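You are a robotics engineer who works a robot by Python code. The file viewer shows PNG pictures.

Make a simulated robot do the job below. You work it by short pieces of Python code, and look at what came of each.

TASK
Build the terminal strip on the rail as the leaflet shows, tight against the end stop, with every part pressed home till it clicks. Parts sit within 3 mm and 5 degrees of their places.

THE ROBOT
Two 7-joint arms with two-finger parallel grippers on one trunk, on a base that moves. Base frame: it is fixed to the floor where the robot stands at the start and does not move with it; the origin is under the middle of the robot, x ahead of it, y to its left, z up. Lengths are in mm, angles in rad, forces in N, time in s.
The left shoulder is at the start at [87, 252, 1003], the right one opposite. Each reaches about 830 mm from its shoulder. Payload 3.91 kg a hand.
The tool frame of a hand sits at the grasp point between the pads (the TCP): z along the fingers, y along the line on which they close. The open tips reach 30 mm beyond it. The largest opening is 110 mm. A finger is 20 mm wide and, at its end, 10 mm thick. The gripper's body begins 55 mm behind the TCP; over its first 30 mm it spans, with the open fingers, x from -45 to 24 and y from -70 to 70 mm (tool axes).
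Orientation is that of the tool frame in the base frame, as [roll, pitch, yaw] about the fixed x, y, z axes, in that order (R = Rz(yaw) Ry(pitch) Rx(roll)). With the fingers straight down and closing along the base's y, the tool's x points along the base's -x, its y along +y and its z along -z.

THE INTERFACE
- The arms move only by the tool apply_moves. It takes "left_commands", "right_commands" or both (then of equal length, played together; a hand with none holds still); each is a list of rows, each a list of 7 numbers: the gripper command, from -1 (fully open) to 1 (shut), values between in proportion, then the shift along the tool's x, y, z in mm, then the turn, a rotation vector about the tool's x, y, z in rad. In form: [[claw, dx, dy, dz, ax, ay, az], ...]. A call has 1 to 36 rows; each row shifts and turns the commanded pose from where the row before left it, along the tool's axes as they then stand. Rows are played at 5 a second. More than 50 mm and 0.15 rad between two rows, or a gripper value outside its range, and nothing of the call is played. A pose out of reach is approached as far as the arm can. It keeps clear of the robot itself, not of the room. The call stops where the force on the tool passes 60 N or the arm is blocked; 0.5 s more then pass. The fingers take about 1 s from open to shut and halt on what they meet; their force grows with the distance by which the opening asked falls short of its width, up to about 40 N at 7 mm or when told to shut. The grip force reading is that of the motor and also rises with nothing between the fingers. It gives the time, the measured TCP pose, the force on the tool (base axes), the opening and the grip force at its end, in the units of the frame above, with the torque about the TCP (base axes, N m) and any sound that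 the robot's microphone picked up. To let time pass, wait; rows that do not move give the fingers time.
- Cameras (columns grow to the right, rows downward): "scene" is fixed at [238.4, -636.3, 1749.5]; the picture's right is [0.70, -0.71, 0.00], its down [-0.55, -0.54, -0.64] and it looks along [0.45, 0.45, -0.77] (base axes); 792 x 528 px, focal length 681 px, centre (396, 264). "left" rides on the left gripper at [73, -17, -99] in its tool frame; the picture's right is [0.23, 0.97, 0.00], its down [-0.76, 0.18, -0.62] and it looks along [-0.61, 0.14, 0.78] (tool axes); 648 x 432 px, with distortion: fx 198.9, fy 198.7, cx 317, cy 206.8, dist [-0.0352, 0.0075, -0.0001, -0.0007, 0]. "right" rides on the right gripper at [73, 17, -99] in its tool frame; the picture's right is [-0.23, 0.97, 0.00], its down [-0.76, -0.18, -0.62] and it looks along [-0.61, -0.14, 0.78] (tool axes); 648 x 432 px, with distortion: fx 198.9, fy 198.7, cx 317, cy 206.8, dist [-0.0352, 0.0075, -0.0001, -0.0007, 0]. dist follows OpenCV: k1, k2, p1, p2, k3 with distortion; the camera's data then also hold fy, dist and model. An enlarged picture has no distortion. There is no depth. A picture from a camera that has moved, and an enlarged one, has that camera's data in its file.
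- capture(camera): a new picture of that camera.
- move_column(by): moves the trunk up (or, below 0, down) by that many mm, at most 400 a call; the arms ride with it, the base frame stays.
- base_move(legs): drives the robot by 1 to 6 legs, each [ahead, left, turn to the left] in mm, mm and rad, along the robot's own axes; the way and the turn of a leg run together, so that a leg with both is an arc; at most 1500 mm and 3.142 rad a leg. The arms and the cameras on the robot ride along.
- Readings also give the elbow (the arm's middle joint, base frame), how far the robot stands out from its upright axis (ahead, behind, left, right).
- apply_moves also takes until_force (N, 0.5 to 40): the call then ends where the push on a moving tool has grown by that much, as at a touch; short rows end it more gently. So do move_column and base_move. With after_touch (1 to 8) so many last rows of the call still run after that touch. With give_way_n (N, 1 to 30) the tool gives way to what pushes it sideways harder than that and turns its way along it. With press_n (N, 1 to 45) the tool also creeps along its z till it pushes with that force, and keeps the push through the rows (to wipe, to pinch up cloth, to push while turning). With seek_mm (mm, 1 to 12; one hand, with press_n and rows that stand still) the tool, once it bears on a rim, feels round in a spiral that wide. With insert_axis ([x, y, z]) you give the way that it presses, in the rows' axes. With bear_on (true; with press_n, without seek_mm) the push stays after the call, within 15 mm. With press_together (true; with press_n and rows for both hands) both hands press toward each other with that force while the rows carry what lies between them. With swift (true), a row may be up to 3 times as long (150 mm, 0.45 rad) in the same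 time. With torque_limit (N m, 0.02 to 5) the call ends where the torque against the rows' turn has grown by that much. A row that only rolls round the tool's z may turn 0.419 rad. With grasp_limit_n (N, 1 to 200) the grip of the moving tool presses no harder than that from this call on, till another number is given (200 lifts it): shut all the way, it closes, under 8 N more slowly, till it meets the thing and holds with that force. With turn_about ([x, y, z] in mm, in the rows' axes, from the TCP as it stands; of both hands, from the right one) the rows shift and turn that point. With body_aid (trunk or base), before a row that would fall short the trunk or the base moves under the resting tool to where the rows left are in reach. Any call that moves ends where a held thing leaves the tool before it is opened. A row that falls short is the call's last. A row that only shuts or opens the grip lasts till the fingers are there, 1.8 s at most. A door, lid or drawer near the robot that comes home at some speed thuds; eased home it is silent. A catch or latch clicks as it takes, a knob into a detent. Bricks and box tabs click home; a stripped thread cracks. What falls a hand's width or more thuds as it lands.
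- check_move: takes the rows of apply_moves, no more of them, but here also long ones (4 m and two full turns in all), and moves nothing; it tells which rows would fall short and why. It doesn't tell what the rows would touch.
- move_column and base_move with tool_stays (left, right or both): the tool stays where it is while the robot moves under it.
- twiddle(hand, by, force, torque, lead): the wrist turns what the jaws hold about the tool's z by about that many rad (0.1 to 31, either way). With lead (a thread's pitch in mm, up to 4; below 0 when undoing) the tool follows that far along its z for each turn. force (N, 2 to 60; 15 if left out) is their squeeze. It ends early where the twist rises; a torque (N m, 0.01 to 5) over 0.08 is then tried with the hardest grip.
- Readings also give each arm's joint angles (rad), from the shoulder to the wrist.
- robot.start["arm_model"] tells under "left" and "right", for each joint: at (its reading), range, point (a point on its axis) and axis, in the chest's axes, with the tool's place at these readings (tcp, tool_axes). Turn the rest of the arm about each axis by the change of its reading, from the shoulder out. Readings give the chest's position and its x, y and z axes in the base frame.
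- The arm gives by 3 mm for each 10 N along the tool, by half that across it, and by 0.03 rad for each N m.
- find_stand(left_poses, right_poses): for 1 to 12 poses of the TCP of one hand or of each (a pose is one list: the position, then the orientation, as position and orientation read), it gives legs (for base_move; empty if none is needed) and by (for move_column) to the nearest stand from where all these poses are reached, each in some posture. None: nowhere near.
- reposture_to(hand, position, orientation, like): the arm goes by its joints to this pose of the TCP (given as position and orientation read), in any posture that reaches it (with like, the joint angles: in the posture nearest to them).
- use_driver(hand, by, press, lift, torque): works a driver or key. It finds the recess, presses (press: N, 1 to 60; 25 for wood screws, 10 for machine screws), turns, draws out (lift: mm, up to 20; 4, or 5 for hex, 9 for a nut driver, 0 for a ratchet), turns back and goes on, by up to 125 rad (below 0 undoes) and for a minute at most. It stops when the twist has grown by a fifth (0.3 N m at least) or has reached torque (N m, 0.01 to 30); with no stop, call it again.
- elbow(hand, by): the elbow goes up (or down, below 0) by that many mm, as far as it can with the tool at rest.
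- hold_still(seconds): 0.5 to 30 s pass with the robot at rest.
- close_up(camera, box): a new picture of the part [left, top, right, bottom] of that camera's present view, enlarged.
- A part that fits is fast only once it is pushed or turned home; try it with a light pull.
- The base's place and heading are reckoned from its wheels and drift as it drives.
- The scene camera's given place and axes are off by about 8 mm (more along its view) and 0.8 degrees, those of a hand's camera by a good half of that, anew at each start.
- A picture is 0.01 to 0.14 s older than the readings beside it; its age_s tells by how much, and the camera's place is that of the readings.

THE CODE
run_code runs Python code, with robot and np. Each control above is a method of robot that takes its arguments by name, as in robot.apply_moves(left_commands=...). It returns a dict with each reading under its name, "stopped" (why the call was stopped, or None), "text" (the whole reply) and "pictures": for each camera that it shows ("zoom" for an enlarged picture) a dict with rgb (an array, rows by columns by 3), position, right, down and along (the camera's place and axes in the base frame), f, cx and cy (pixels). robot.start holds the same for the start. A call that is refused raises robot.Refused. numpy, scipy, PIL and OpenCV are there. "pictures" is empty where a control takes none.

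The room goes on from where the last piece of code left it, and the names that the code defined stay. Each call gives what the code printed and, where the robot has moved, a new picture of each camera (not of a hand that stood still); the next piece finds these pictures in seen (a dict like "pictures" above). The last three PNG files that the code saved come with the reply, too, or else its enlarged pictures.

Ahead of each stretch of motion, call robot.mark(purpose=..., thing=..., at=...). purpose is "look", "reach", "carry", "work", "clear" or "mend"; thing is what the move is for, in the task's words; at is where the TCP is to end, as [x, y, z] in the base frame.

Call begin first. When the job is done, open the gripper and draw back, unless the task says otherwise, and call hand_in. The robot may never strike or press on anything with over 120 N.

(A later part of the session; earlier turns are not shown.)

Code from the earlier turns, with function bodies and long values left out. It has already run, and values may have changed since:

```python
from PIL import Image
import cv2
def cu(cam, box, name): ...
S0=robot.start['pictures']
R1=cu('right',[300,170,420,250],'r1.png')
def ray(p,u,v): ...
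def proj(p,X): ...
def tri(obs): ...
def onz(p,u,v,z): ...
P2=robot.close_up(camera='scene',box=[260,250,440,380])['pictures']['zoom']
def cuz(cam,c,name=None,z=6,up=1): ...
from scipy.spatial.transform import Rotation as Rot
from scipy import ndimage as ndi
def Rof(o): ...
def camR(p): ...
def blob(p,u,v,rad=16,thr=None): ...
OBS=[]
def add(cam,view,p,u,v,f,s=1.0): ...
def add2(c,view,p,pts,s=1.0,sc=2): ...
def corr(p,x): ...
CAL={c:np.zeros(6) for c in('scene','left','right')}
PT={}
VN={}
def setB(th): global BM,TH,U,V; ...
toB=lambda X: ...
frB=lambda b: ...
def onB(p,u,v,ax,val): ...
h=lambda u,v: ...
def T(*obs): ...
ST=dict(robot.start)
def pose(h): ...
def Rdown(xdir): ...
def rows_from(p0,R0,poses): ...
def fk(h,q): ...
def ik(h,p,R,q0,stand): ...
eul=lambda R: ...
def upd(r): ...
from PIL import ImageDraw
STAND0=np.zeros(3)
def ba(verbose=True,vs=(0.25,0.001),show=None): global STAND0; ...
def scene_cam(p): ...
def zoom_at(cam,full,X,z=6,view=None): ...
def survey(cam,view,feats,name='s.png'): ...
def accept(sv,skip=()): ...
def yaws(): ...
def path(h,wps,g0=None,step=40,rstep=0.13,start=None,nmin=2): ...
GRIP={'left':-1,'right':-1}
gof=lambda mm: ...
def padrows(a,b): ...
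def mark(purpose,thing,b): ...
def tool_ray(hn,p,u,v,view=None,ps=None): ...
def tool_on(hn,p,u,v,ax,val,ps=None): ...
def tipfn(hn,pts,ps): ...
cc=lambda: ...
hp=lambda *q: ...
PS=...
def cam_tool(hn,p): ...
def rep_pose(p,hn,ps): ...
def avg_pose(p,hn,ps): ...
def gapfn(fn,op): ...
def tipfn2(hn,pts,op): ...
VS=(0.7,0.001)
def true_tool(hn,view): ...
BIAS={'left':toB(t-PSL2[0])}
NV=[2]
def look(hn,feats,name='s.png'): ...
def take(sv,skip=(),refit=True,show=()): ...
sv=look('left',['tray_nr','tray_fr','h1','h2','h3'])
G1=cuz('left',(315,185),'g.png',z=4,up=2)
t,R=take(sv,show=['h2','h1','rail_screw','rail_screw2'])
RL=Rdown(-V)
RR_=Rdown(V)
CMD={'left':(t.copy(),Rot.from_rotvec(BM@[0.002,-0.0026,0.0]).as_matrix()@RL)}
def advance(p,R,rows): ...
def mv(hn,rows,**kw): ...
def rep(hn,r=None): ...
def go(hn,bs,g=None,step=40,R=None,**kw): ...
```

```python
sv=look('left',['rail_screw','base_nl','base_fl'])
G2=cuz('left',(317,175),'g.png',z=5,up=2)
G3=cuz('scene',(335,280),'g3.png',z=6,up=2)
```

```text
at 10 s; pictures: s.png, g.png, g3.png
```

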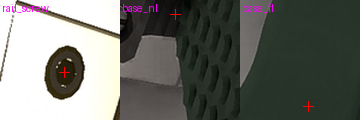

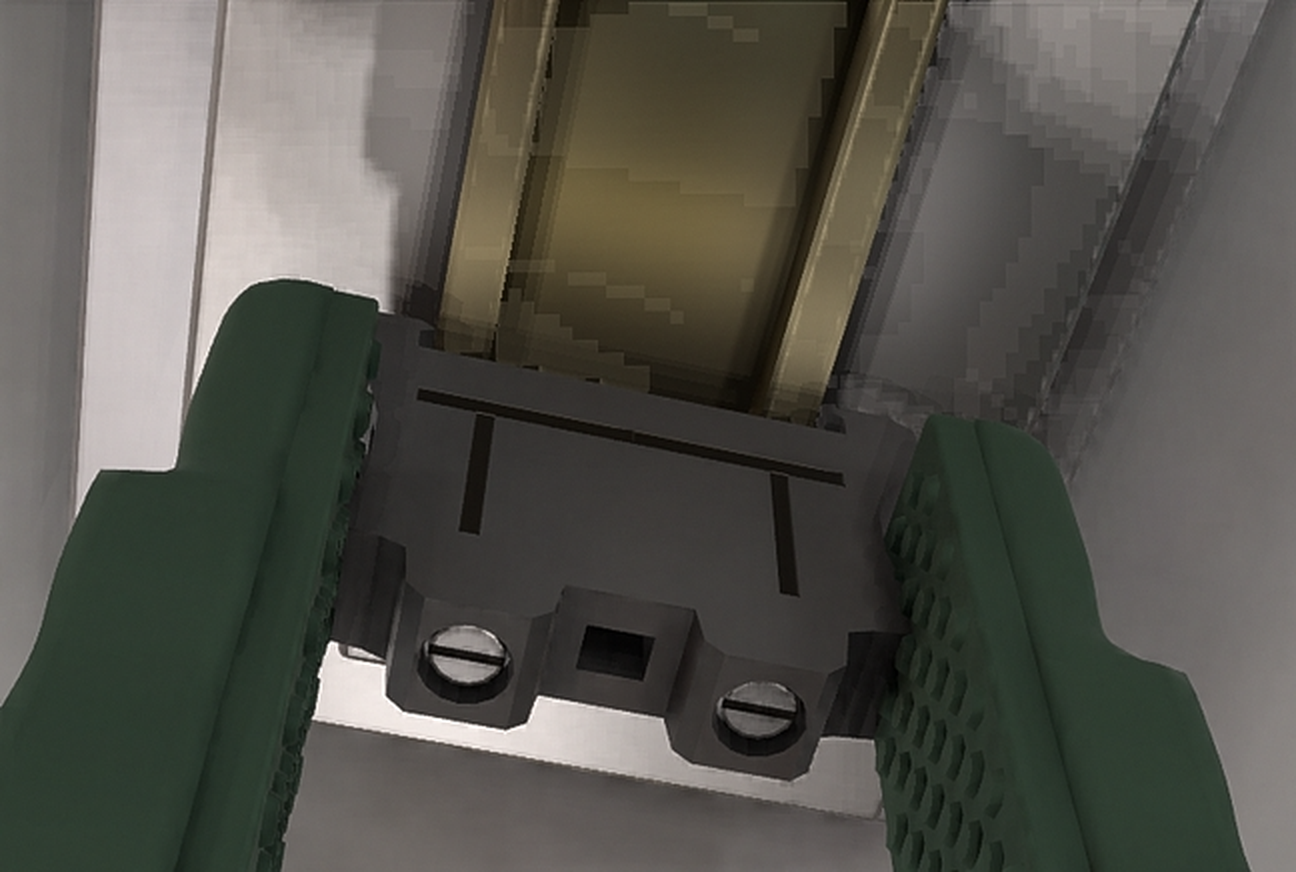

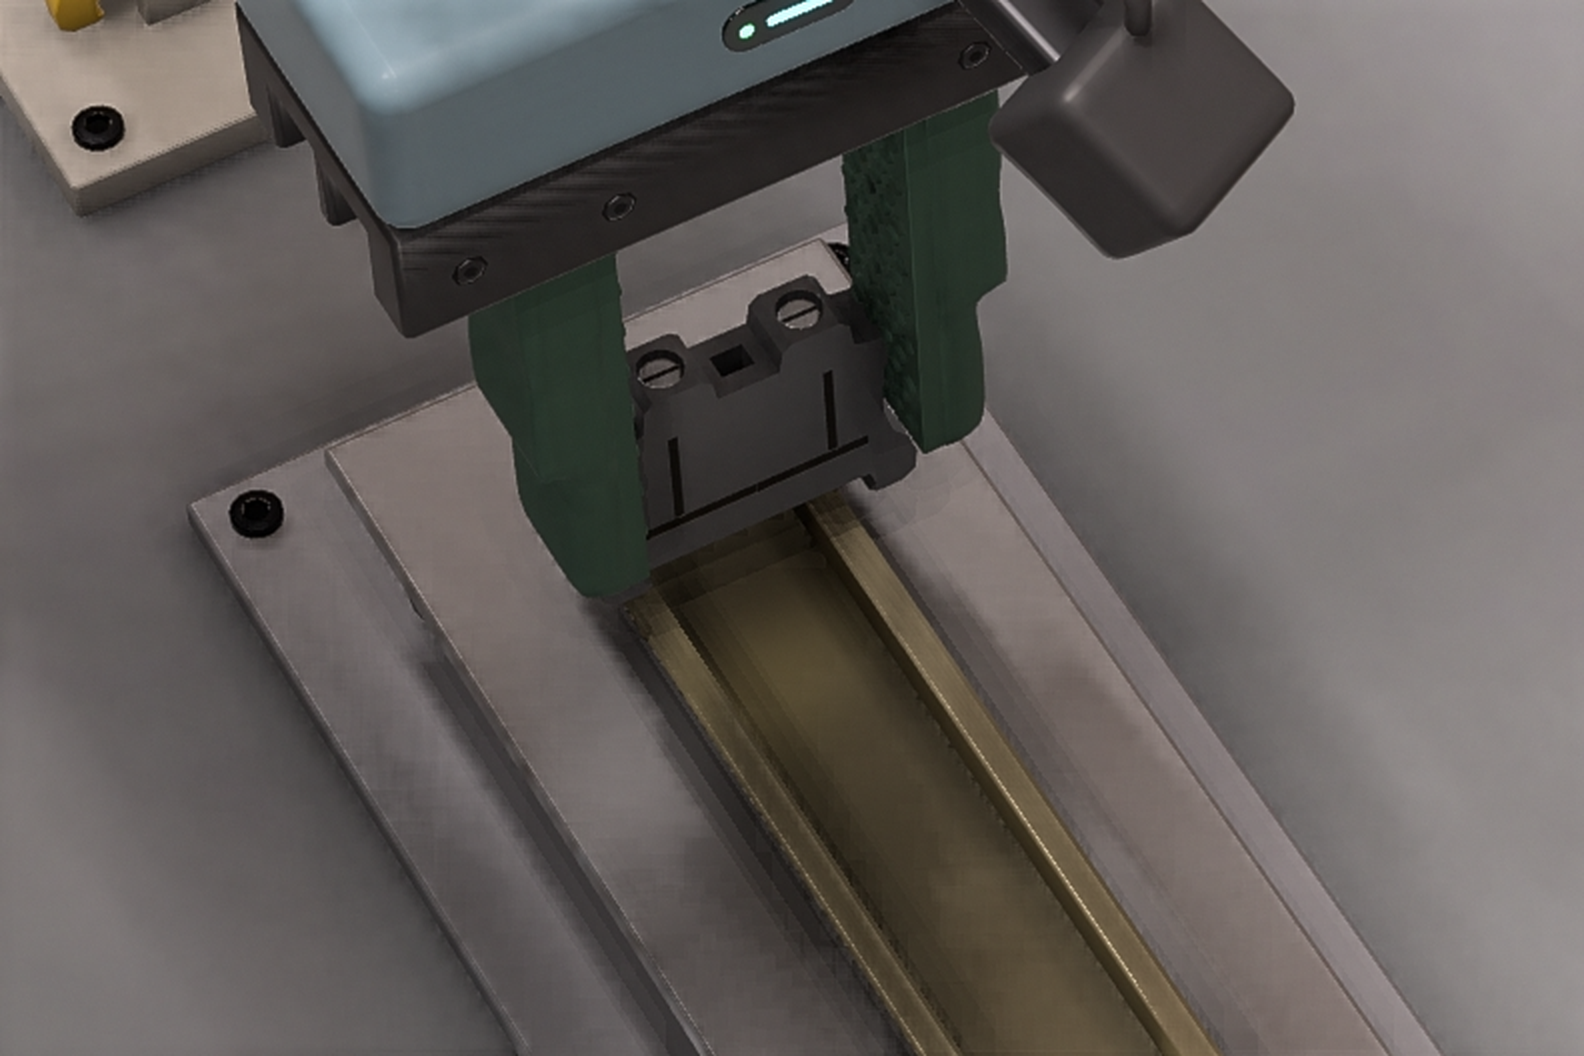

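```python
view=sv[1]
def addv(hn,view,p,pts,s=1.5,sc=2):
    add2(hn,view,avg_pose(p,hn,PS[view]) if hn!='scene' else p,pts,s,sc)
addv('left',view,G2,{'k1_h':(617,653),'k1_a':(418,394),'k1_b':(844,480),'k1_c':(469,533),'k1_d':(790,595)})
addv('scene','scene0',G3,{'k1_h':(730,361),'k1_a':(868,439),'k1_c':(833,448),'k1_d':(680,514)})
PT['k1_b']=frB([647,78,857])
t,R=take(sv,skip=('base_nl','base_fl'),show=['k1_h','k1_a','k1_c','k1_d','rail_screw'])
def cam_of(hn,view,p): return corr(avg_pose(p,hn,PS[view]),CAL[hn]+VN[view])
g2=cam_of('left',view,G2); g3=scene_cam(G3)
vf=toB(PT['k1_c'])[1]
for n,q in dict(seatA=(420,347),seatB=(845,432),hookA=(433,331),hookB=(826,408),footA=(400,316),footB=(860,412)).items(): print(n,onB(g2,*h(*q),1,vf).round(1))
for n,q in dict(seat=(860,477),hook=(872,490),foot=(912,470),toe=(880,489)).items(): print('sc',n,onB(g3,*h(*q),1,vf).round(1))
for z in(833,835,837):
    print(z,'L',[onB(g2,*h(*q),2,z).round(1).tolist() for q in[(494,0),(442,300),(947,0),(832,385)]],'S',[onB(g3,*h(*q),2,z).round(1).tolist() for q in[(918,1055),(660,668),(1216,1055),(870,540)]])
print('stop foot',[onB(g3,*h(*q),1,91.2).round(1).tolist() for q in[(678,605),(808,550)]])
```

```text
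rms 1.96 bad [('scene0', 'k1_h', [1.0, 3.9]), ('scene0', 'k1_c', [-2.1, -19.8]), ('scene0', 'k1_d', [-1.6, -19.9])]
left4 true [664.5  77.3 891.6] bias to reading [ 0.1 -1.2 -2.2] rot [-0.0014 -0.0029 -0.0014]
   k1_h [664.6  81.7 879.9] in tool [-4.5 -0.  11.7]
   k1_a [681.4  74.9 861.3] in tool [  2.3 -16.8  30.3]
   k1_c [676.3  77.4 873.9] in tool [ -0.2 -11.7  17.8]
   k1_d [653.   76.8 874.9] in tool [ 0.5 11.6 16.6]
   rail_screw [663.8 -15.5 831.1] in tool [92.7  0.7 60.7]
seatA [682.1  77.4 848.9]
seatB [646.6  77.4 848.6]
hookA [681.3  77.4 845.7]
hookB [648.   77.4 845.1]
footA [684.2  77.4 844.3]
footB [645.   77.4 844.6]
sc seat [680.3  77.4 851.7]
sc hook [682.   77.4 847.7]
sc foot [688.3  77.4 848.2]
sc toe [683.2  77.4 847.2]
833 L [[681.1, 54.4, 833.0], [681.1, 80.9, 833.0], [646.0, 46.4, 833.0], [645.5, 81.3, 833.0]] S [[647.3, 0.2, 833.0], [646.7, 74.8, 833.0], [681.8, -19.8, 833.0], [682.4, 80.1, 833.0]]
835 L [[681.1, 53.7, 835.0], [681.1, 79.9, 835.0], [646.5, 45.9, 835.0], [645.9, 80.3, 835.0]] S [[646.7, -1.1, 835.0], [646.2, 73.5, 835.0], [681.1, -21.0, 835.0], [681.7, 78.7, 835.0]]
837 L [[681.1, 53.1, 837.0], [681.1, 78.9, 837.0], [646.9, 45.3, 837.0], [646.3, 79.3, 837.0]] S [[646.1, -2.3, 837.0], [645.6, 72.1, 837.0], [680.5, -22.1, 837.0], [681.1, 77.3, 837.0]]
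stop foot [[657.1, 91.2, 821.8], [677.7, 91.2, 821.1]]
at 10 s; pictures: none, as the robot has not moved
```

```python
OBS[:]=[o for o in OBS if not(o[0]=='scene' and o[5] in('k1_c','k1_d'))]
addv('scene','scene0',G3,{'k1_c':(828,372),'k1_d':(673,439)})
t,R=take((sv[0],sv[1],{}),show=['k1_h','k1_a','k1_c','k1_d','rail_screw','rail_screw2','stop_top_nr','h4'])
g2=cam_of('left',view,G2); g3=scene_cam(G3)
vf=toB(PT['k1_c'])[1]
for n,q in dict(seatA=(420,347),seatB=(845,432),hookA=(433,331),hookB=(826,408),footA=(400,316),footB=(860,412)).items(): print(n,onB(g2,*h(*q),1,vf).round(1))
for n,q in dict(seat=(860,477),hook=(872,490),foot=(912,470),toe=(880,489)).items(): print('sc',n,onB(g3,*h(*q),1,vf).round(1))
for z in(833,835):
    print(z,'L',[onB(g2,*h(*q),2,z).round(1).tolist() for q in[(494,0),(442,300),(947,0),(832,385)]],'S',[onB(g3,*h(*q),2,z).round(1).tolist() for q in[(918,1055),(660,668),(1216,1055),(870,540)]])
for n,o in dict(near=[(P2,403,340),(R1,166,211)],far=[(P2,482,305),(R1,163,271)]).items():
    v0=VN['right0']; pr=[x[2] for x in OBS if x[1]=='right0'][0]
    q=dict(R1); q['position']=pr['position']; q=corr(q,CAL['right']+v0)
    X,e=tri([(corr(P2,CAL['scene']),*o[0][1:]),(q,*o[1][1:])]); X=Rot.from_rotvec([0,0,-STAND0[2]]).apply(X-[STAND0[0],STAND0[1],0]); print('rail end',n,toB(X).round(1),e)
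```

```text
rms 0.17 bad []
left4 true [664.6  77.7 892.9] bias to reading [ 0.2 -0.8 -0.9] rot [-0.0014 -0.003  -0.0015]
   k1_h [664.7  82.4 880.5] in tool [-4.7  0.  12.4]
   k1_a [681.7  77.2 858.8] in tool [  0.4 -17.   34.2]
   k1_c [676.4  77.1 877. ] in tool [  0.6 -11.7  16. ]
   k1_d [653.1  77.4 876.6] in tool [ 0.3 11.6 16.3]
   rail_screw [663.8 -15.5 830.4] in tool [93.1  0.9 62.7]
   rail_screw2 [663.8 110.3 830.4] in tool [-32.7   1.1  62.5]
   stop_top_nr [644.   92.2 859.2] in tool [-14.5  20.8  33.6]
   h4 [653.8 366.2 840.3] in tool [-288.5   11.4   52.1]
seatA [682.2  77.1 851.6]
seatB [647.1  77.1 851.3]
hookA [681.4  77.1 848.5]
hookB [648.4  77.1 847.9]
footA [684.3  77.1 847.1]
footB [645.4  77.1 847.4]
sc seat [680.1  77.1 851.4]
sc hook [681.8  77.1 847.4]
sc foot [688.1  77.1 847.9]
sc toe [683.   77.1 846.8]
833 L [[681.3, 55.2, 833.0], [681.2, 81.9, 833.0], [645.9, 47.2, 833.0], [645.3, 82.3, 833.0]] S [[647.0, -0.4, 833.0], [646.5, 74.3, 833.0], [681.4, -20.3, 833.0], [682.1, 79.6, 833.0]]
835 L [[681.3, 54.6, 835.0], [681.2, 80.9, 835.0], [646.3, 46.6, 835.0], [645.7, 81.3, 835.0]] S [[646.4, -1.6, 835.0], [645.9, 72.9, 835.0], [680.8, -21.5, 835.0], [681.4, 78.2, 835.0]]
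rail end near [645.8 -23.7 835.4] [0.5, 0.5]
rail end far [681.5 -23.4 834.5] [0.6, 0.6]
at 10 s; pictures: none, as the robot has not moved
```

```python
def rel(hn,d,n=1,g=None):
    R=CMD[hn][1]; s=R.T@frB(d)/n
    return [[GRIP[hn] if g is None else g]+[float(x) for x in s]+[0,0,0] for _ in range(n)]
def resync(hn):
    p,R=pose(hn); CMD[hn]=(p+frB(BIAS[hn]),CMD[hn][1])
mark('carry','grey terminal block',[663.6,82.3,884])
rows=rel('left',[-1.0,2.8,-9],3)+rel('left',[0,4.0,0],8)
r=mv('left',rows,until_force=2.0); resync('left')
```

```text
left B [664.6  81.  884.4] rot [-0.002  -0.0046  0.0006] F(u,v,z) [ 0.3 -0.8  0.9] M [-0.02 -0.01 -0.03] open 40.4 grip 40.0 t 12.7
  stopped: stopped in row 8 (left hand): the force on the tool changed by as much as was asked; the commanded pose now lies on the row's line, as far along as the tool got
  > stopped in row 8 (left hand): the force on the tool changed by as much as was asked; the commanded pose now lies on the row's line, as far along as the tool got
at 13 s; pictures: scene, left
```

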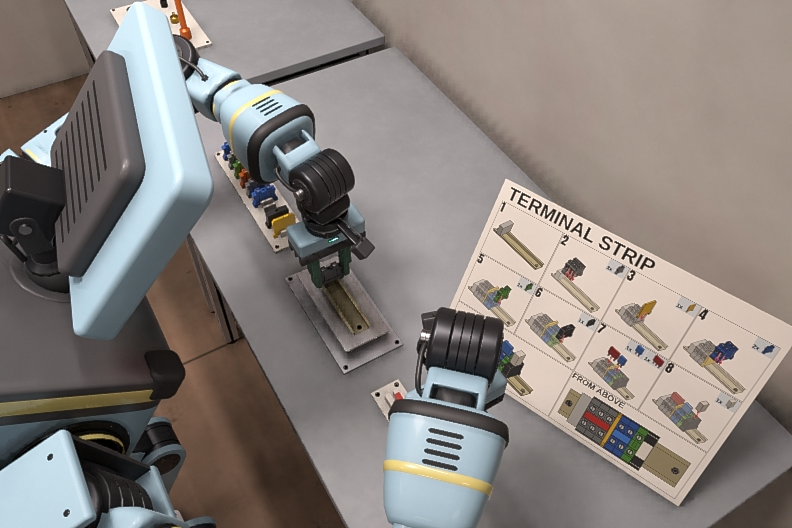

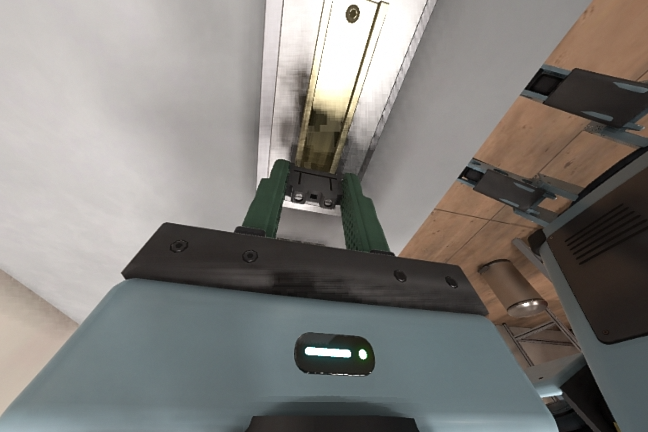

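```python
NK=[1]
def tile(p,u,v,b,rad,label):
    R=int(rad*4); t=Image.fromarray(p['rgb']).crop((int(u)-R,int(v)-R,int(u)+R,int(v)+R)).resize((160,160),Image.LANCZOS)
    t=Image.fromarray(np.clip((np.array(t)/255.)**0.65*255,0,255).astype('uint8')); dr=ImageDraw.Draw(t); dr.text((2,2),label,fill=(255,0,255))
    if b is not None:
        x=(b[1]+.5-int(u)+R)*80/R; y=(b[2]+.5-int(v)+R)*80/R; dr.line([x-5,y,x+5,y],fill=(255,0,0)); dr.line([x,y-5,x,y+5],fill=(255,0,0))
    return t
def montage(tiles,name):
    M=Image.new('RGB',(160*len(tiles),160))
    for i,t in enumerate(tiles): M.paste(t,(160*i,0))
    M.save(name)
def darkspot(p,u,v,rad,search=1.5):
    """centre of the dark patch of about this radius nearest (u,v)"""
    g=p['rgb'].astype(float).max(2)
    resp=np.log(ndi.gaussian_filter(g,rad*1.0)+3)-np.log(ndi.gaussian_filter(g,rad*0.5)+3)
    S=int(rad*search); u0,v0=int(round(u)),int(round(v))
    w=resp[v0-S:v0+S+1,u0-S:u0+S+1]; iy,ix=np.unravel_index(w.argmax(),w.shape); uu,vv=u0-S+ix,v0-S+iy
    R=int(rad*1.9); w=ndi.gaussian_filter(g,0.7)[vv-R:vv+R+1,uu-R:uu+R+1]
    yy,xx=np.mgrid[-R:R+1,-R:R+1]; rr=np.hypot(xx,yy)
    lo=np.percentile(w[rr<rad*0.7],70); hi=np.percentile(w[(rr>rad*1.25)&(rr<rad*1.8)],45)
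    m=ndi.binary_opening(w<(lo+hi)/2,iterations=2); lab,n=ndi.label(m); k=lab[R,R]
    if k==0: return (0,float(uu),float(vv),0)
    ys,xs=np.nonzero(ndi.binary_fill_holes(lab==k)); return (0,xs.mean()+uu-R,ys.mean()+vv-R,len(xs))
def held(hn,intool,feats=('rail_screw',),name='s.png',rad=2.4):
    NV[0]+=1; view=hn+str(NV[0]); PS[view]=pose(hn); NK[0]+=1; f='k%d_h'%NK[0]
    t,R=pose(hn); t=t+frB(BIAS[hn]); X=t+R@np.array(intool); PT[f]=X; tiles=[]
    _,_,found=survey(hn,view,list(feats),'s0.png')
    for ff,(p,u,v) in found.items():
        add(hn,view,avg_pose(p,hn,PS[view]),u,v,ff,1.5); tiles.append(tile(p,u,v,(0,u,v),12,ff))
    full=robot.capture(camera=hn)['pictures'][hn]
    tc,Rc=cam_tool(hn,full); Xc=tc+Rc@np.array(intool)
    p=zoom_at(hn,full,Xc,4); u,v=proj(corr(p,CAL[hn]),Xc)[0]; rr=rad*p['f']/((Xc-p['position'])@p['along']); b=darkspot(p,u,v,rr*0.85)
    add(hn,view,avg_pose(p,hn,PS[view]),b[1],b[2],f,1.5); tiles.append(tile(p,u,v,b,rr,hn))
    p=zoom_at('scene',S0['scene'],X,6); u,v=proj(scene_cam(p),X)[0]; rr=rad*p['f']/((X-p['position'])@p['along']); b=darkspot(p,u,v,rr*0.85)
    add('scene','scene0',p,b[1],b[2],f,1.0); tiles.append(tile(p,u,v,b,rr,'scene'))
    import os; os.remove('s0.png'); montage(tiles,name)
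    t,R=take((hn,view,{}),show=[f]); print('   rail u',toB(PT['rail_screw'])[0].round(1),'screw2 v,z',toB(PT['rail_screw2'])[1:].round(1))
    return toB(PT[f]),t,R
hb,t,R=held('left',[-4.8,0,12.6])
G4=cuz('scene',(335,280),'g3.png',z=6,up=1)
```

```text
rms 0.17 bad []
left5 true [664.   81.  884.1] bias to reading [-0.7  0.  -0.3] rot [-0.0029 -0.003  -0.0034]
   k2_h [664.1  86.1 871.1] in tool [-5.1 -0.  13. ]
   rail u 663.8 screw2 v,z [110.3 830.4]
at 13 s; pictures: s.png, g3.png
```

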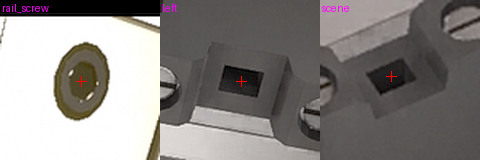

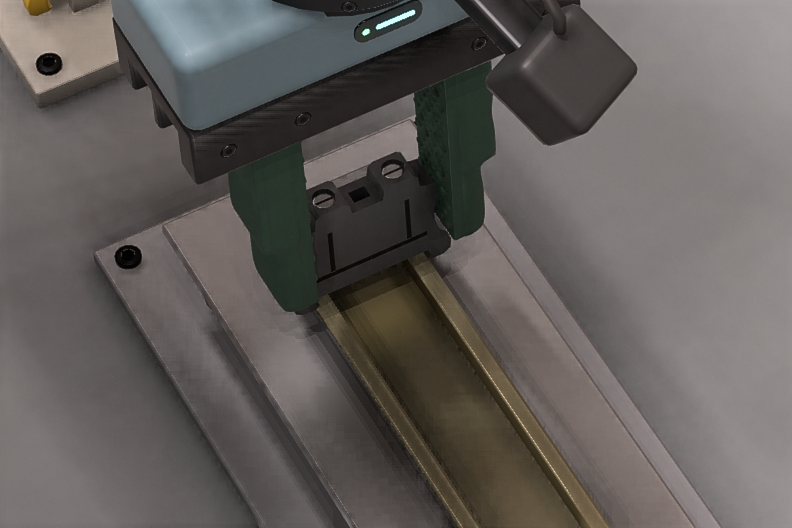

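```python
mark('work','grey terminal block',[663.8,81.2,877.4])
r=mv('left',rel('left',[-0.2,0.2,-2],1)+rel('left',[0,0,-14],12),until_force=25); resync('left')
print(r.keys())
```

```text
left B [661.8  80.9 878.4] rot [-0.001  -0.0096 -0.0004] F(u,v,z) [ 1.3  0.1 22.1] M [ 0.13  0.09 -0.06] open 40.4 grip 39.5 t 15.6
dict_keys(['stopped', 'text', 'clock', 'left_position', 'left_orientation', 'left_ft_force', 'left_moment', 'left_opening', 'left_grip_force', 'left_joint angles', 'left_elbow', 'right_position', 'right_orientation', 'right_ft_force', 'right_moment', 'right_opening', 'right_grip_force', 'right_joint angles', 'right_elbow', "left joints allow a turn about the tool's z of", 'trunk travel left (down, up)', 'robot x, y, heading', 'stands out', 'chest position', 'chest axes', 'pictures'])
at 16 s; pictures: scene, left
```

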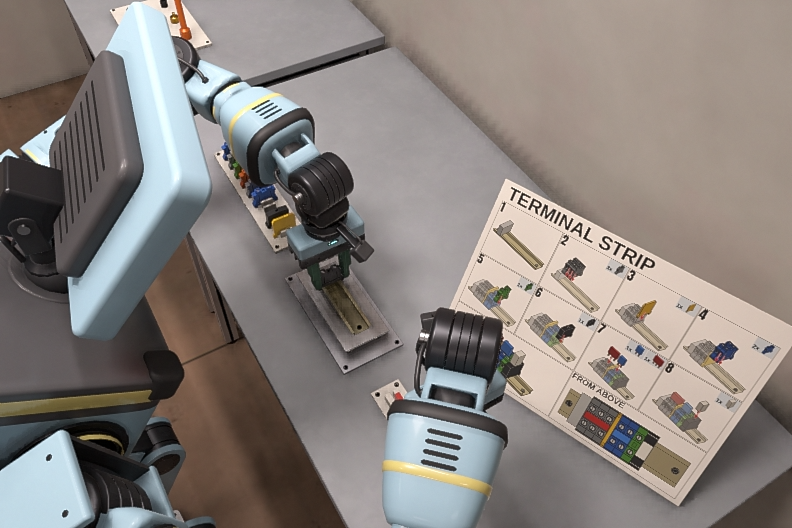

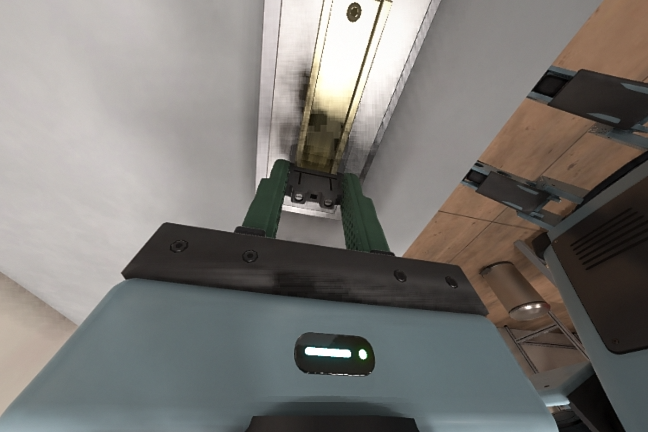

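```python
CMD['left']=(frB([663.9,81.2,884.1-16]),CMD['left'][1])
hb,t,R=held('left',[-4.8,0,12.6])
G5=cuz('left',(317,175),'g.png',z=5,up=2)
G4=cuz('scene',(335,280),'g3.png',z=6,up=2)
```

```text
rms 0.17 bad []
left6 true [662.9  80.9 878. ] bias to reading [ 1.1 -0.  -0.4] rot [-0.004  -0.0101 -0.0002]
   k3_h [663.2  85.2 866.1] in tool [-4.3 -0.2 11.9]
   rail u 663.6 screw2 v,z [110.2 830.4]
at 16 s; pictures: s.png, g.png, g3.png
```

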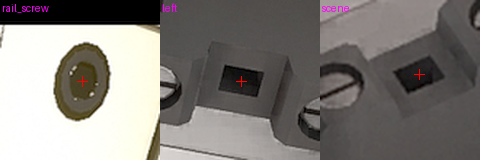

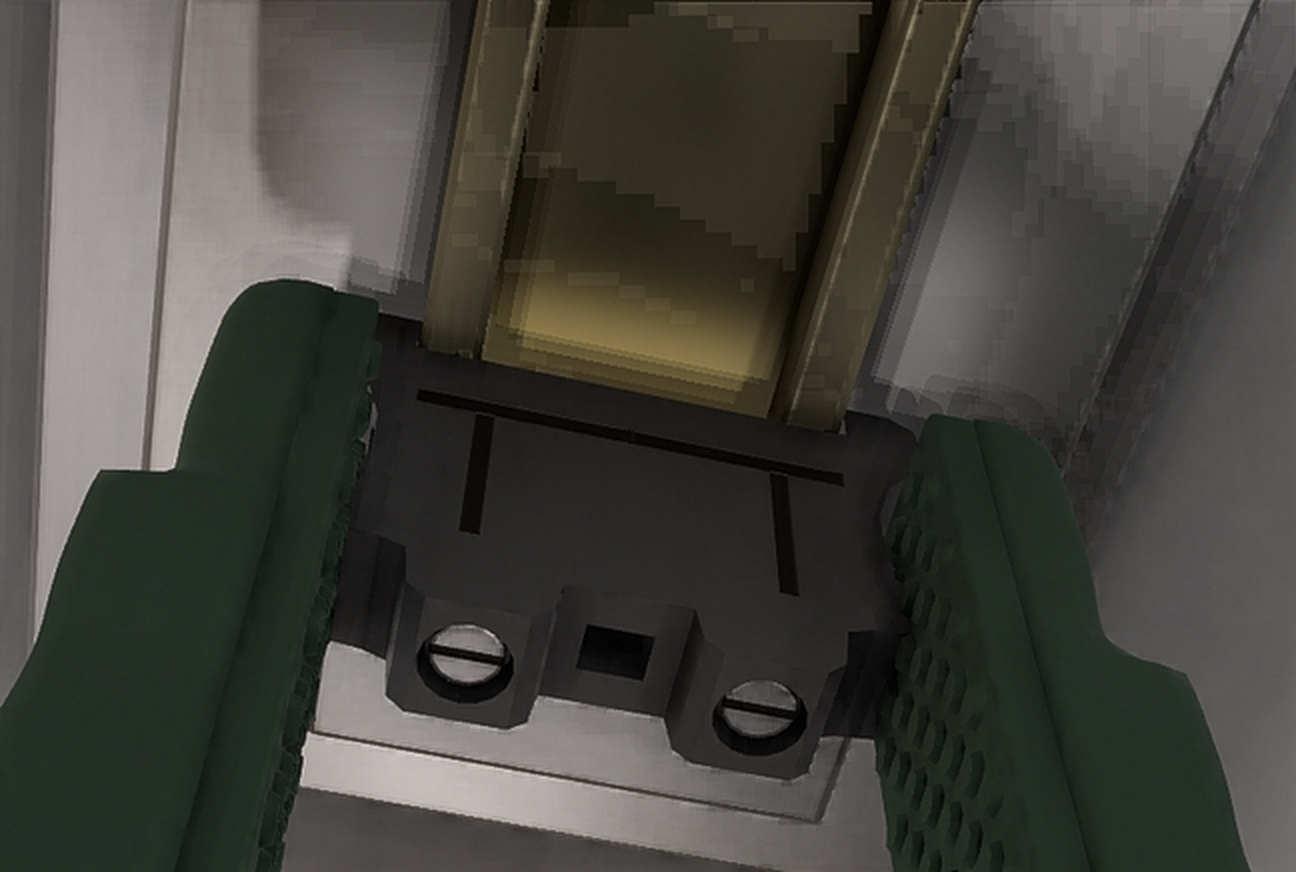

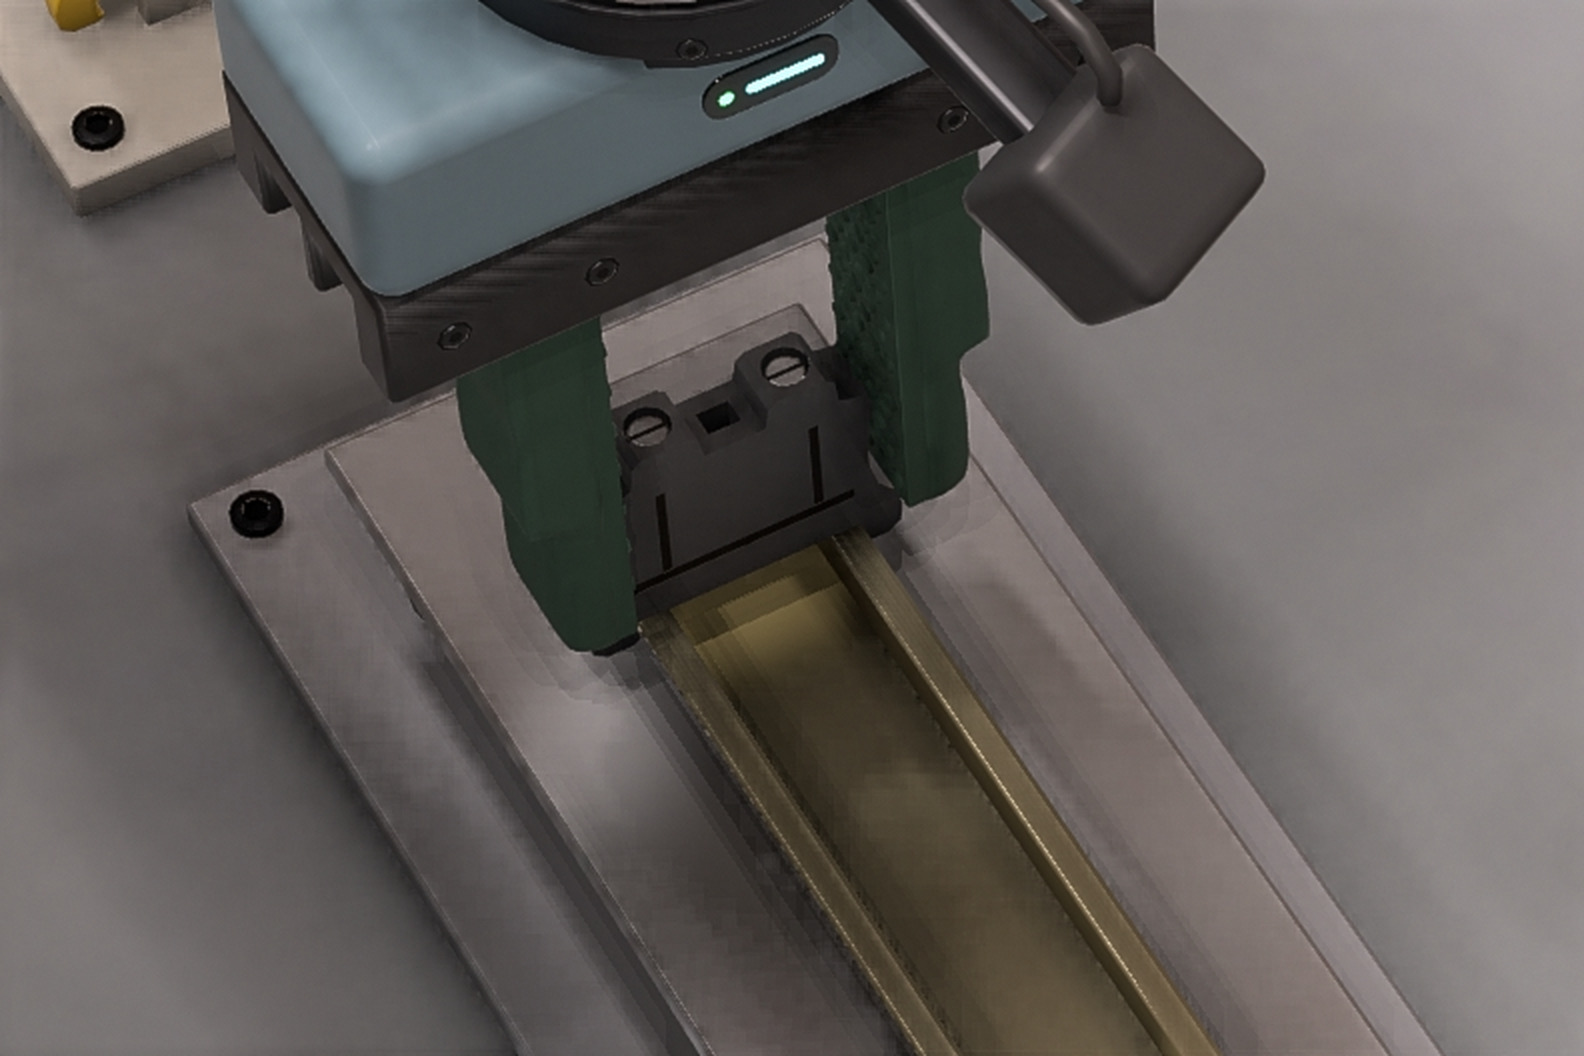

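```python
r=mv('left',rel('left',[0.2,0.5,-7],7),until_force=15)
```

```text
left B [661.7  80.9 878.3] rot [-0.003  -0.0106  0.0036] F(u,v,z) [ 1.5  0.1 35.7] M [0.16 0.15 0.03] open 40.4 grip 40.3 t 17.4
at 17 s; pictures: scene
```

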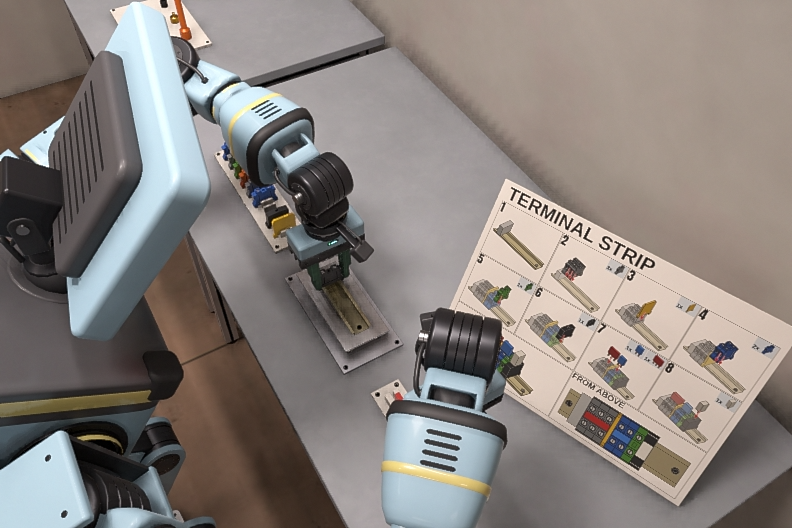

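```python
print(r['text'])
def bright(p,name,gam=0.6,up=2,crop=None):
    im=Image.fromarray(np.clip((p['rgb']/255.)**gam*255,0,255).astype('uint8'))
    if crop: im=im.crop(crop)
    im.resize((im.width*up,im.height*up),Image.LANCZOS).save(name)
G6=cuz('left',(317,172),z=6); bright(G6,'g.png')
G7=cuz('scene',(335,280),z=6); bright(G7,'g3.png',up=4,crop=(240,160,520,350))
```

```text
clock: 17.4
left_position: [661.3, -83.9, 878.3]
left_orientation: [-3.131, -0.003, -1.815]
left_ft_force: [1.5, -0.3, 35.7]
left_moment: [0.19, 0.11, 0.03]
left_opening: 40.4
left_grip_force: 40.3
left_joint angles: [2.498, 0.269, -1.766, 1.644, -1.29, 1.436, -0.243]
left_elbow: [635.6, 225.4, 1097.3]
right_position: [558.0, -430.0, 961.0]
right_orientation: [3.139, -0.002, 1.328]
right_ft_force: [0.4, -0.2, -0.4]
right_moment: [-0.01, 0.01, 0.05]
right_opening: 40.0
right_grip_force: 0.2
right_joint angles: [2.517, 1.073, -1.545, 1.836, -1.332, 1.829, -0.778]
right_elbow: [294.4, -560.5, 1066.9]
left joints allow a turn about the tool's z of: [2.793, -3.491]
trunk travel left (down, up): [-264.0, 250.0]
robot x, y, heading: [167.3, 21.7, -0.245]
stands out: [559.0, 321.0, 376.0, 599.0]
chest position: [235.2, 1.4, 1016.4]
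chest axes: [[0.7907, -0.1994, -0.5789], [0.2446, 0.9696, 0.0001], [0.5612, -0.1417, 0.8154]]
at 17 s; pictures: g.png, g3.png
```

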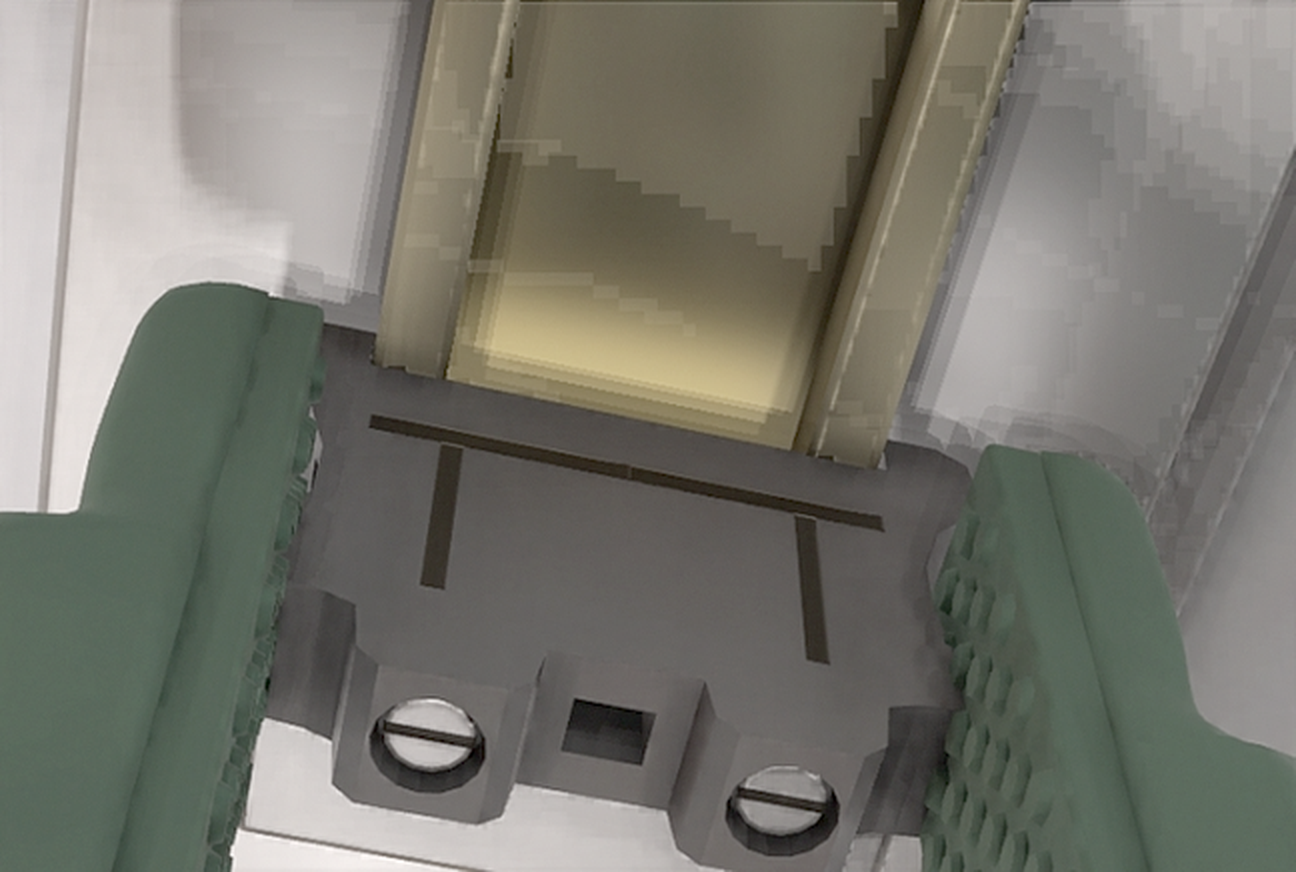

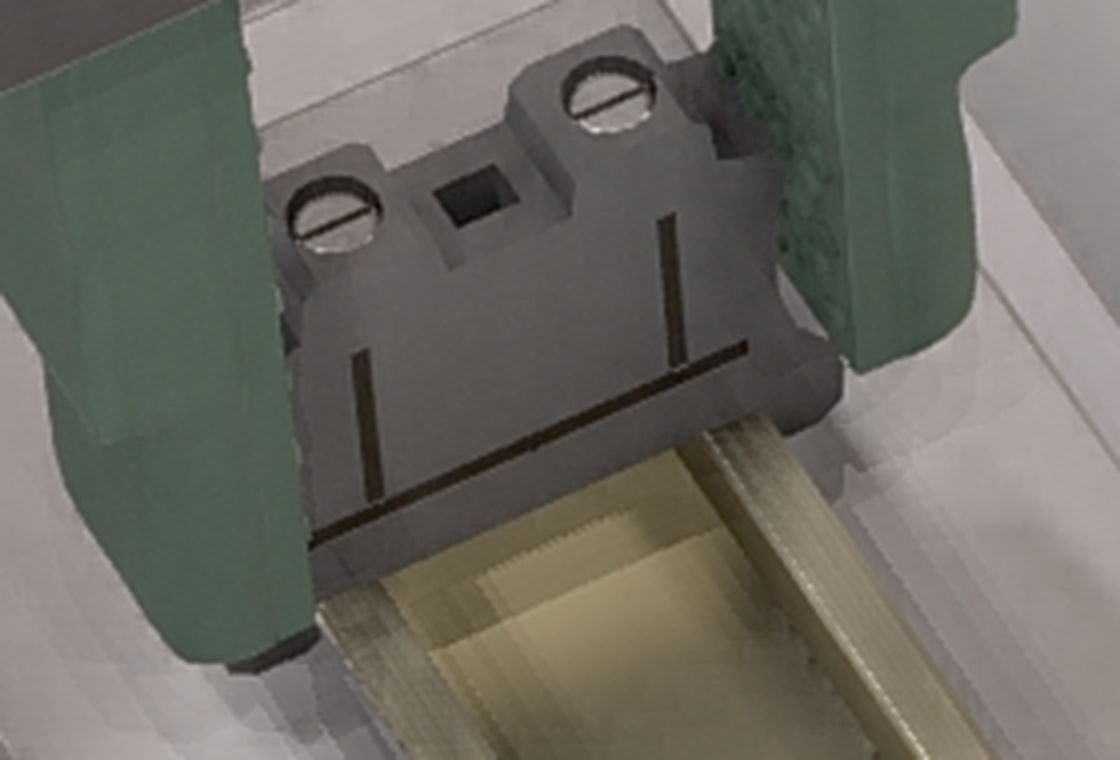

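```python
LOG=[]
def rep(hn,r=None):
    p,R=pose(hn); Rn=RL if hn=='left' else RR_
    e=BM.T@Rot.from_matrix(R@Rn.T).as_rotvec()
    print(hn,'B',toB(p).round(1),'rot',e.round(4),'F(u,v,z)',toB(ST[hn+'_ft_force']).round(1),'M',toB(ST[hn+'_moment']).round(2),'open',ST[hn+'_opening'],'grip',ST[hn+'_grip_force'],'t',ST['clock'])
    if r is not None:
        LOG.append(r['text'])
        known=tuple(a+b for a in('left_','right_') for b in('position','orientation','ft_force','moment','opening','grip_force','joint angles','elbow'))+('clock:','trunk travel','robot x','stands out','chest position','chest axes','left joints allow','right joints allow')
        for l in r['text'].split('\n'):
            if not l.startswith(known): print('  >',l)
print(toB(CMD['left'][0]))
mark('work','grey terminal block',[663.6,81.2,878.5])
r=mv('left',rel('left',[0,-0.3,15],3)+rel('left',[0,0,4.5],3))
```

```text
[664.1  81.7 861.1]
left B [661.8  81.  878.6] rot [-0.004  -0.0076 -0.0014] F(u,v,z) [ 1.3 -5.1 -2.3] M [-0.11 -0.08 -0.08] open 40.3 grip 40.1 t 18.6
at 19 s; pictures: scene
```

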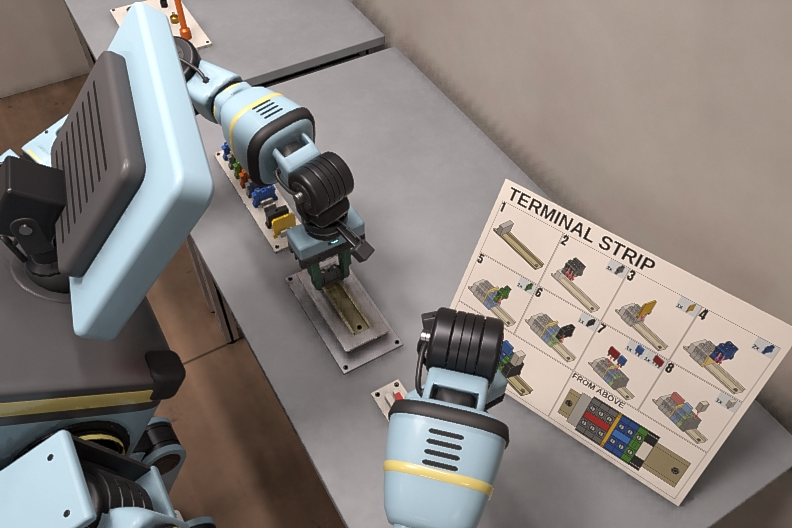

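```python
r=mv('left',rel('left',[-0.3,-0.7,2.5],2))
```

```text
left B [663.5  80.8 883.4] rot [-0.001  -0.0026 -0.0034] F(u,v,z) [ 0.5 -1.3 -1.1] M [-0.04 -0.06 -0.02] open 40.4 grip 39.9 t 19.4
at 19 s; pictures: scene, left
```

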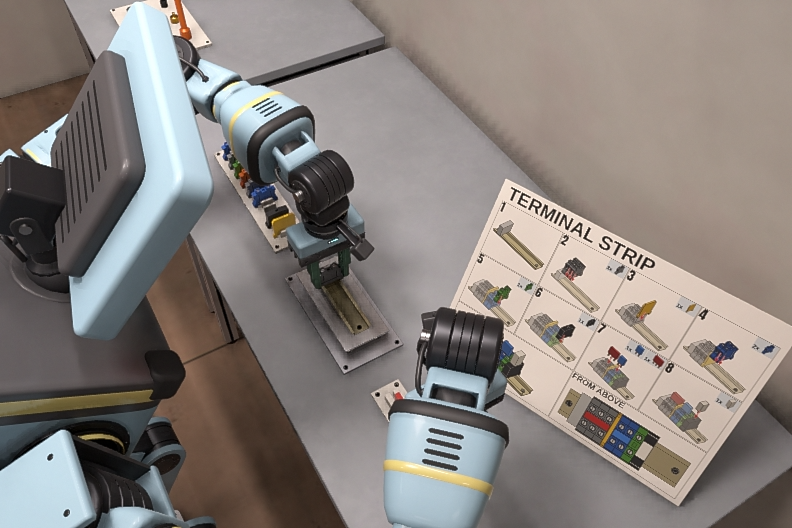

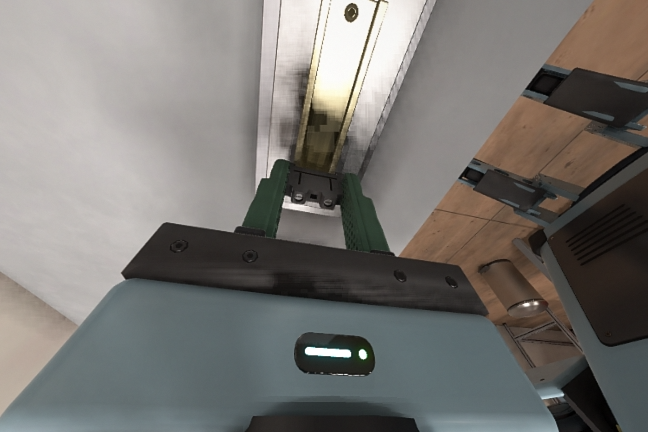

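```python
mark('work','grey terminal block',[663.6,81.2,876.8])
r=mv('left',rel('left',[0,0.3,0],1)+rel('left',[0,0,0],7),press_n=45)
```

```text
left B [662.4  80.2 877.2] rot [-0.002  -0.0156  0.0036] F(u,v,z) [ 1.3  2.9 46.1] M [0.35 0.17 0.01] open 40.4 grip 39.8 t 21.2
  > left_mean force: [1.78, 0.92, 33.3]
  > right_mean force: [-0.01, -0.15, 0.04]
at 21 s; pictures: scene, left
```

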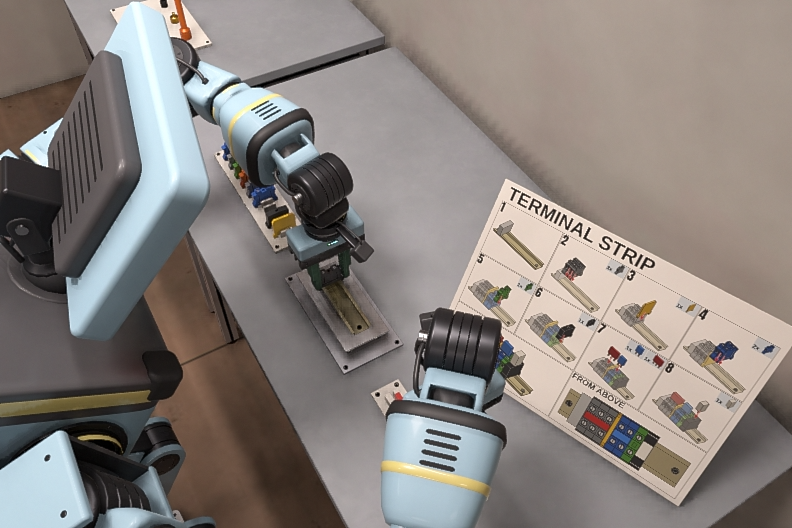

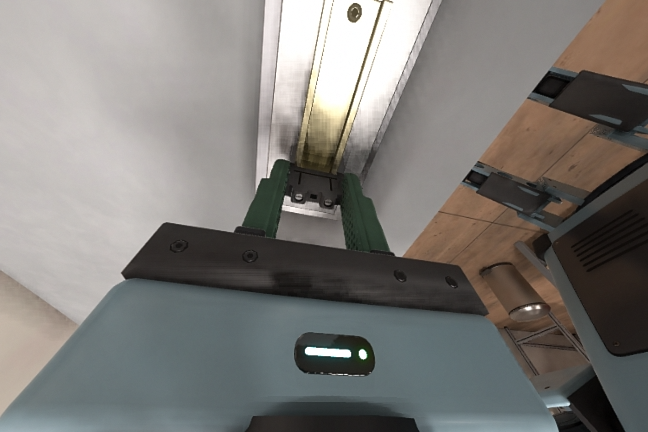

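```python
print(r['text'][-400:])
hb,t,R=held('left',[-4.8,0,12.6])
G8=cuz('left',(317,172),z=6); bright(G8,'g.png')
G9=cuz('scene',(335,280),z=6); bright(G9,'g3.png',up=4,crop=(240,160,520,350))
def shift(a,b,box):
    l,t_,r_,b_=box; A_=a['rgb'].astype(np.float32).mean(2); B_=b['rgb'].astype(np.float32).mean(2)
    T_=A_[t_:b_,l:r_]; m=14; res=cv2.matchTemplate(B_[t_-m:b_+m,l-m:r_+m],T_,cv2.TM_CCOEFF_NORMED)
    iy,ix=np.unravel_index(res.argmax(),res.shape)
    f=lambda a,b,c:0.5*(a-c)/(a-2*b+c)
    return round(float(ix-m+f(*res[iy,ix-1:ix+2])),2),round(float(iy-m+f(*res[iy-1:iy+2,ix])),2),round(float(res.max()),2)
print('in hand',shift(G6,G8,(200,200,430,310)),'scene top',shift(G7,G9,(312,175,405,230)),'scene grooves',shift(G7,G9,(322,240,420,290)),'finger',shift(G7,G9,(450,225,495,260)),'ref screw',shift(G7,G9,(105,235,150,280)))
```

```text
-1.545, 1.836, -1.333, 1.829, -0.778]
right_elbow: [294.4, -560.5, 1066.9]
left joints allow a turn about the tool's z of: [2.793, -3.491]
trunk travel left (down, up): [-264.0, 250.0]
robot x, y, heading: [167.3, 21.7, -0.245]
stands out: [559.0, 322.0, 375.0, 599.0]
chest position: [236.1, 1.9, 1016.4]
chest axes: [[0.7909, -0.1995, -0.5785], [0.2445, 0.9696, -0.0001], [0.5609, -0.1414, 0.8157]]
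rms 0.17 bad []
left7 true [662.6  80.6 877.7] bias to reading [0.3 0.3 0.5] rot [-0.0034 -0.0133  0.0032]
   k4_h [663.   84.8 865.9] in tool [-4.3 -0.3 11.8]
   rail u 663.5 screw2 v,z [110.2 830.3]
in hand (-0.05, 0.21, 0.99) scene top (-0.13, 0.55, 0.96) scene grooves (0.42, 0.4, 0.95) finger (0.26, 0.39, 0.99) ref screw (0.01, 0.0, 1.0)
at 21 s; pictures: s.png, g.png, g3.png
```

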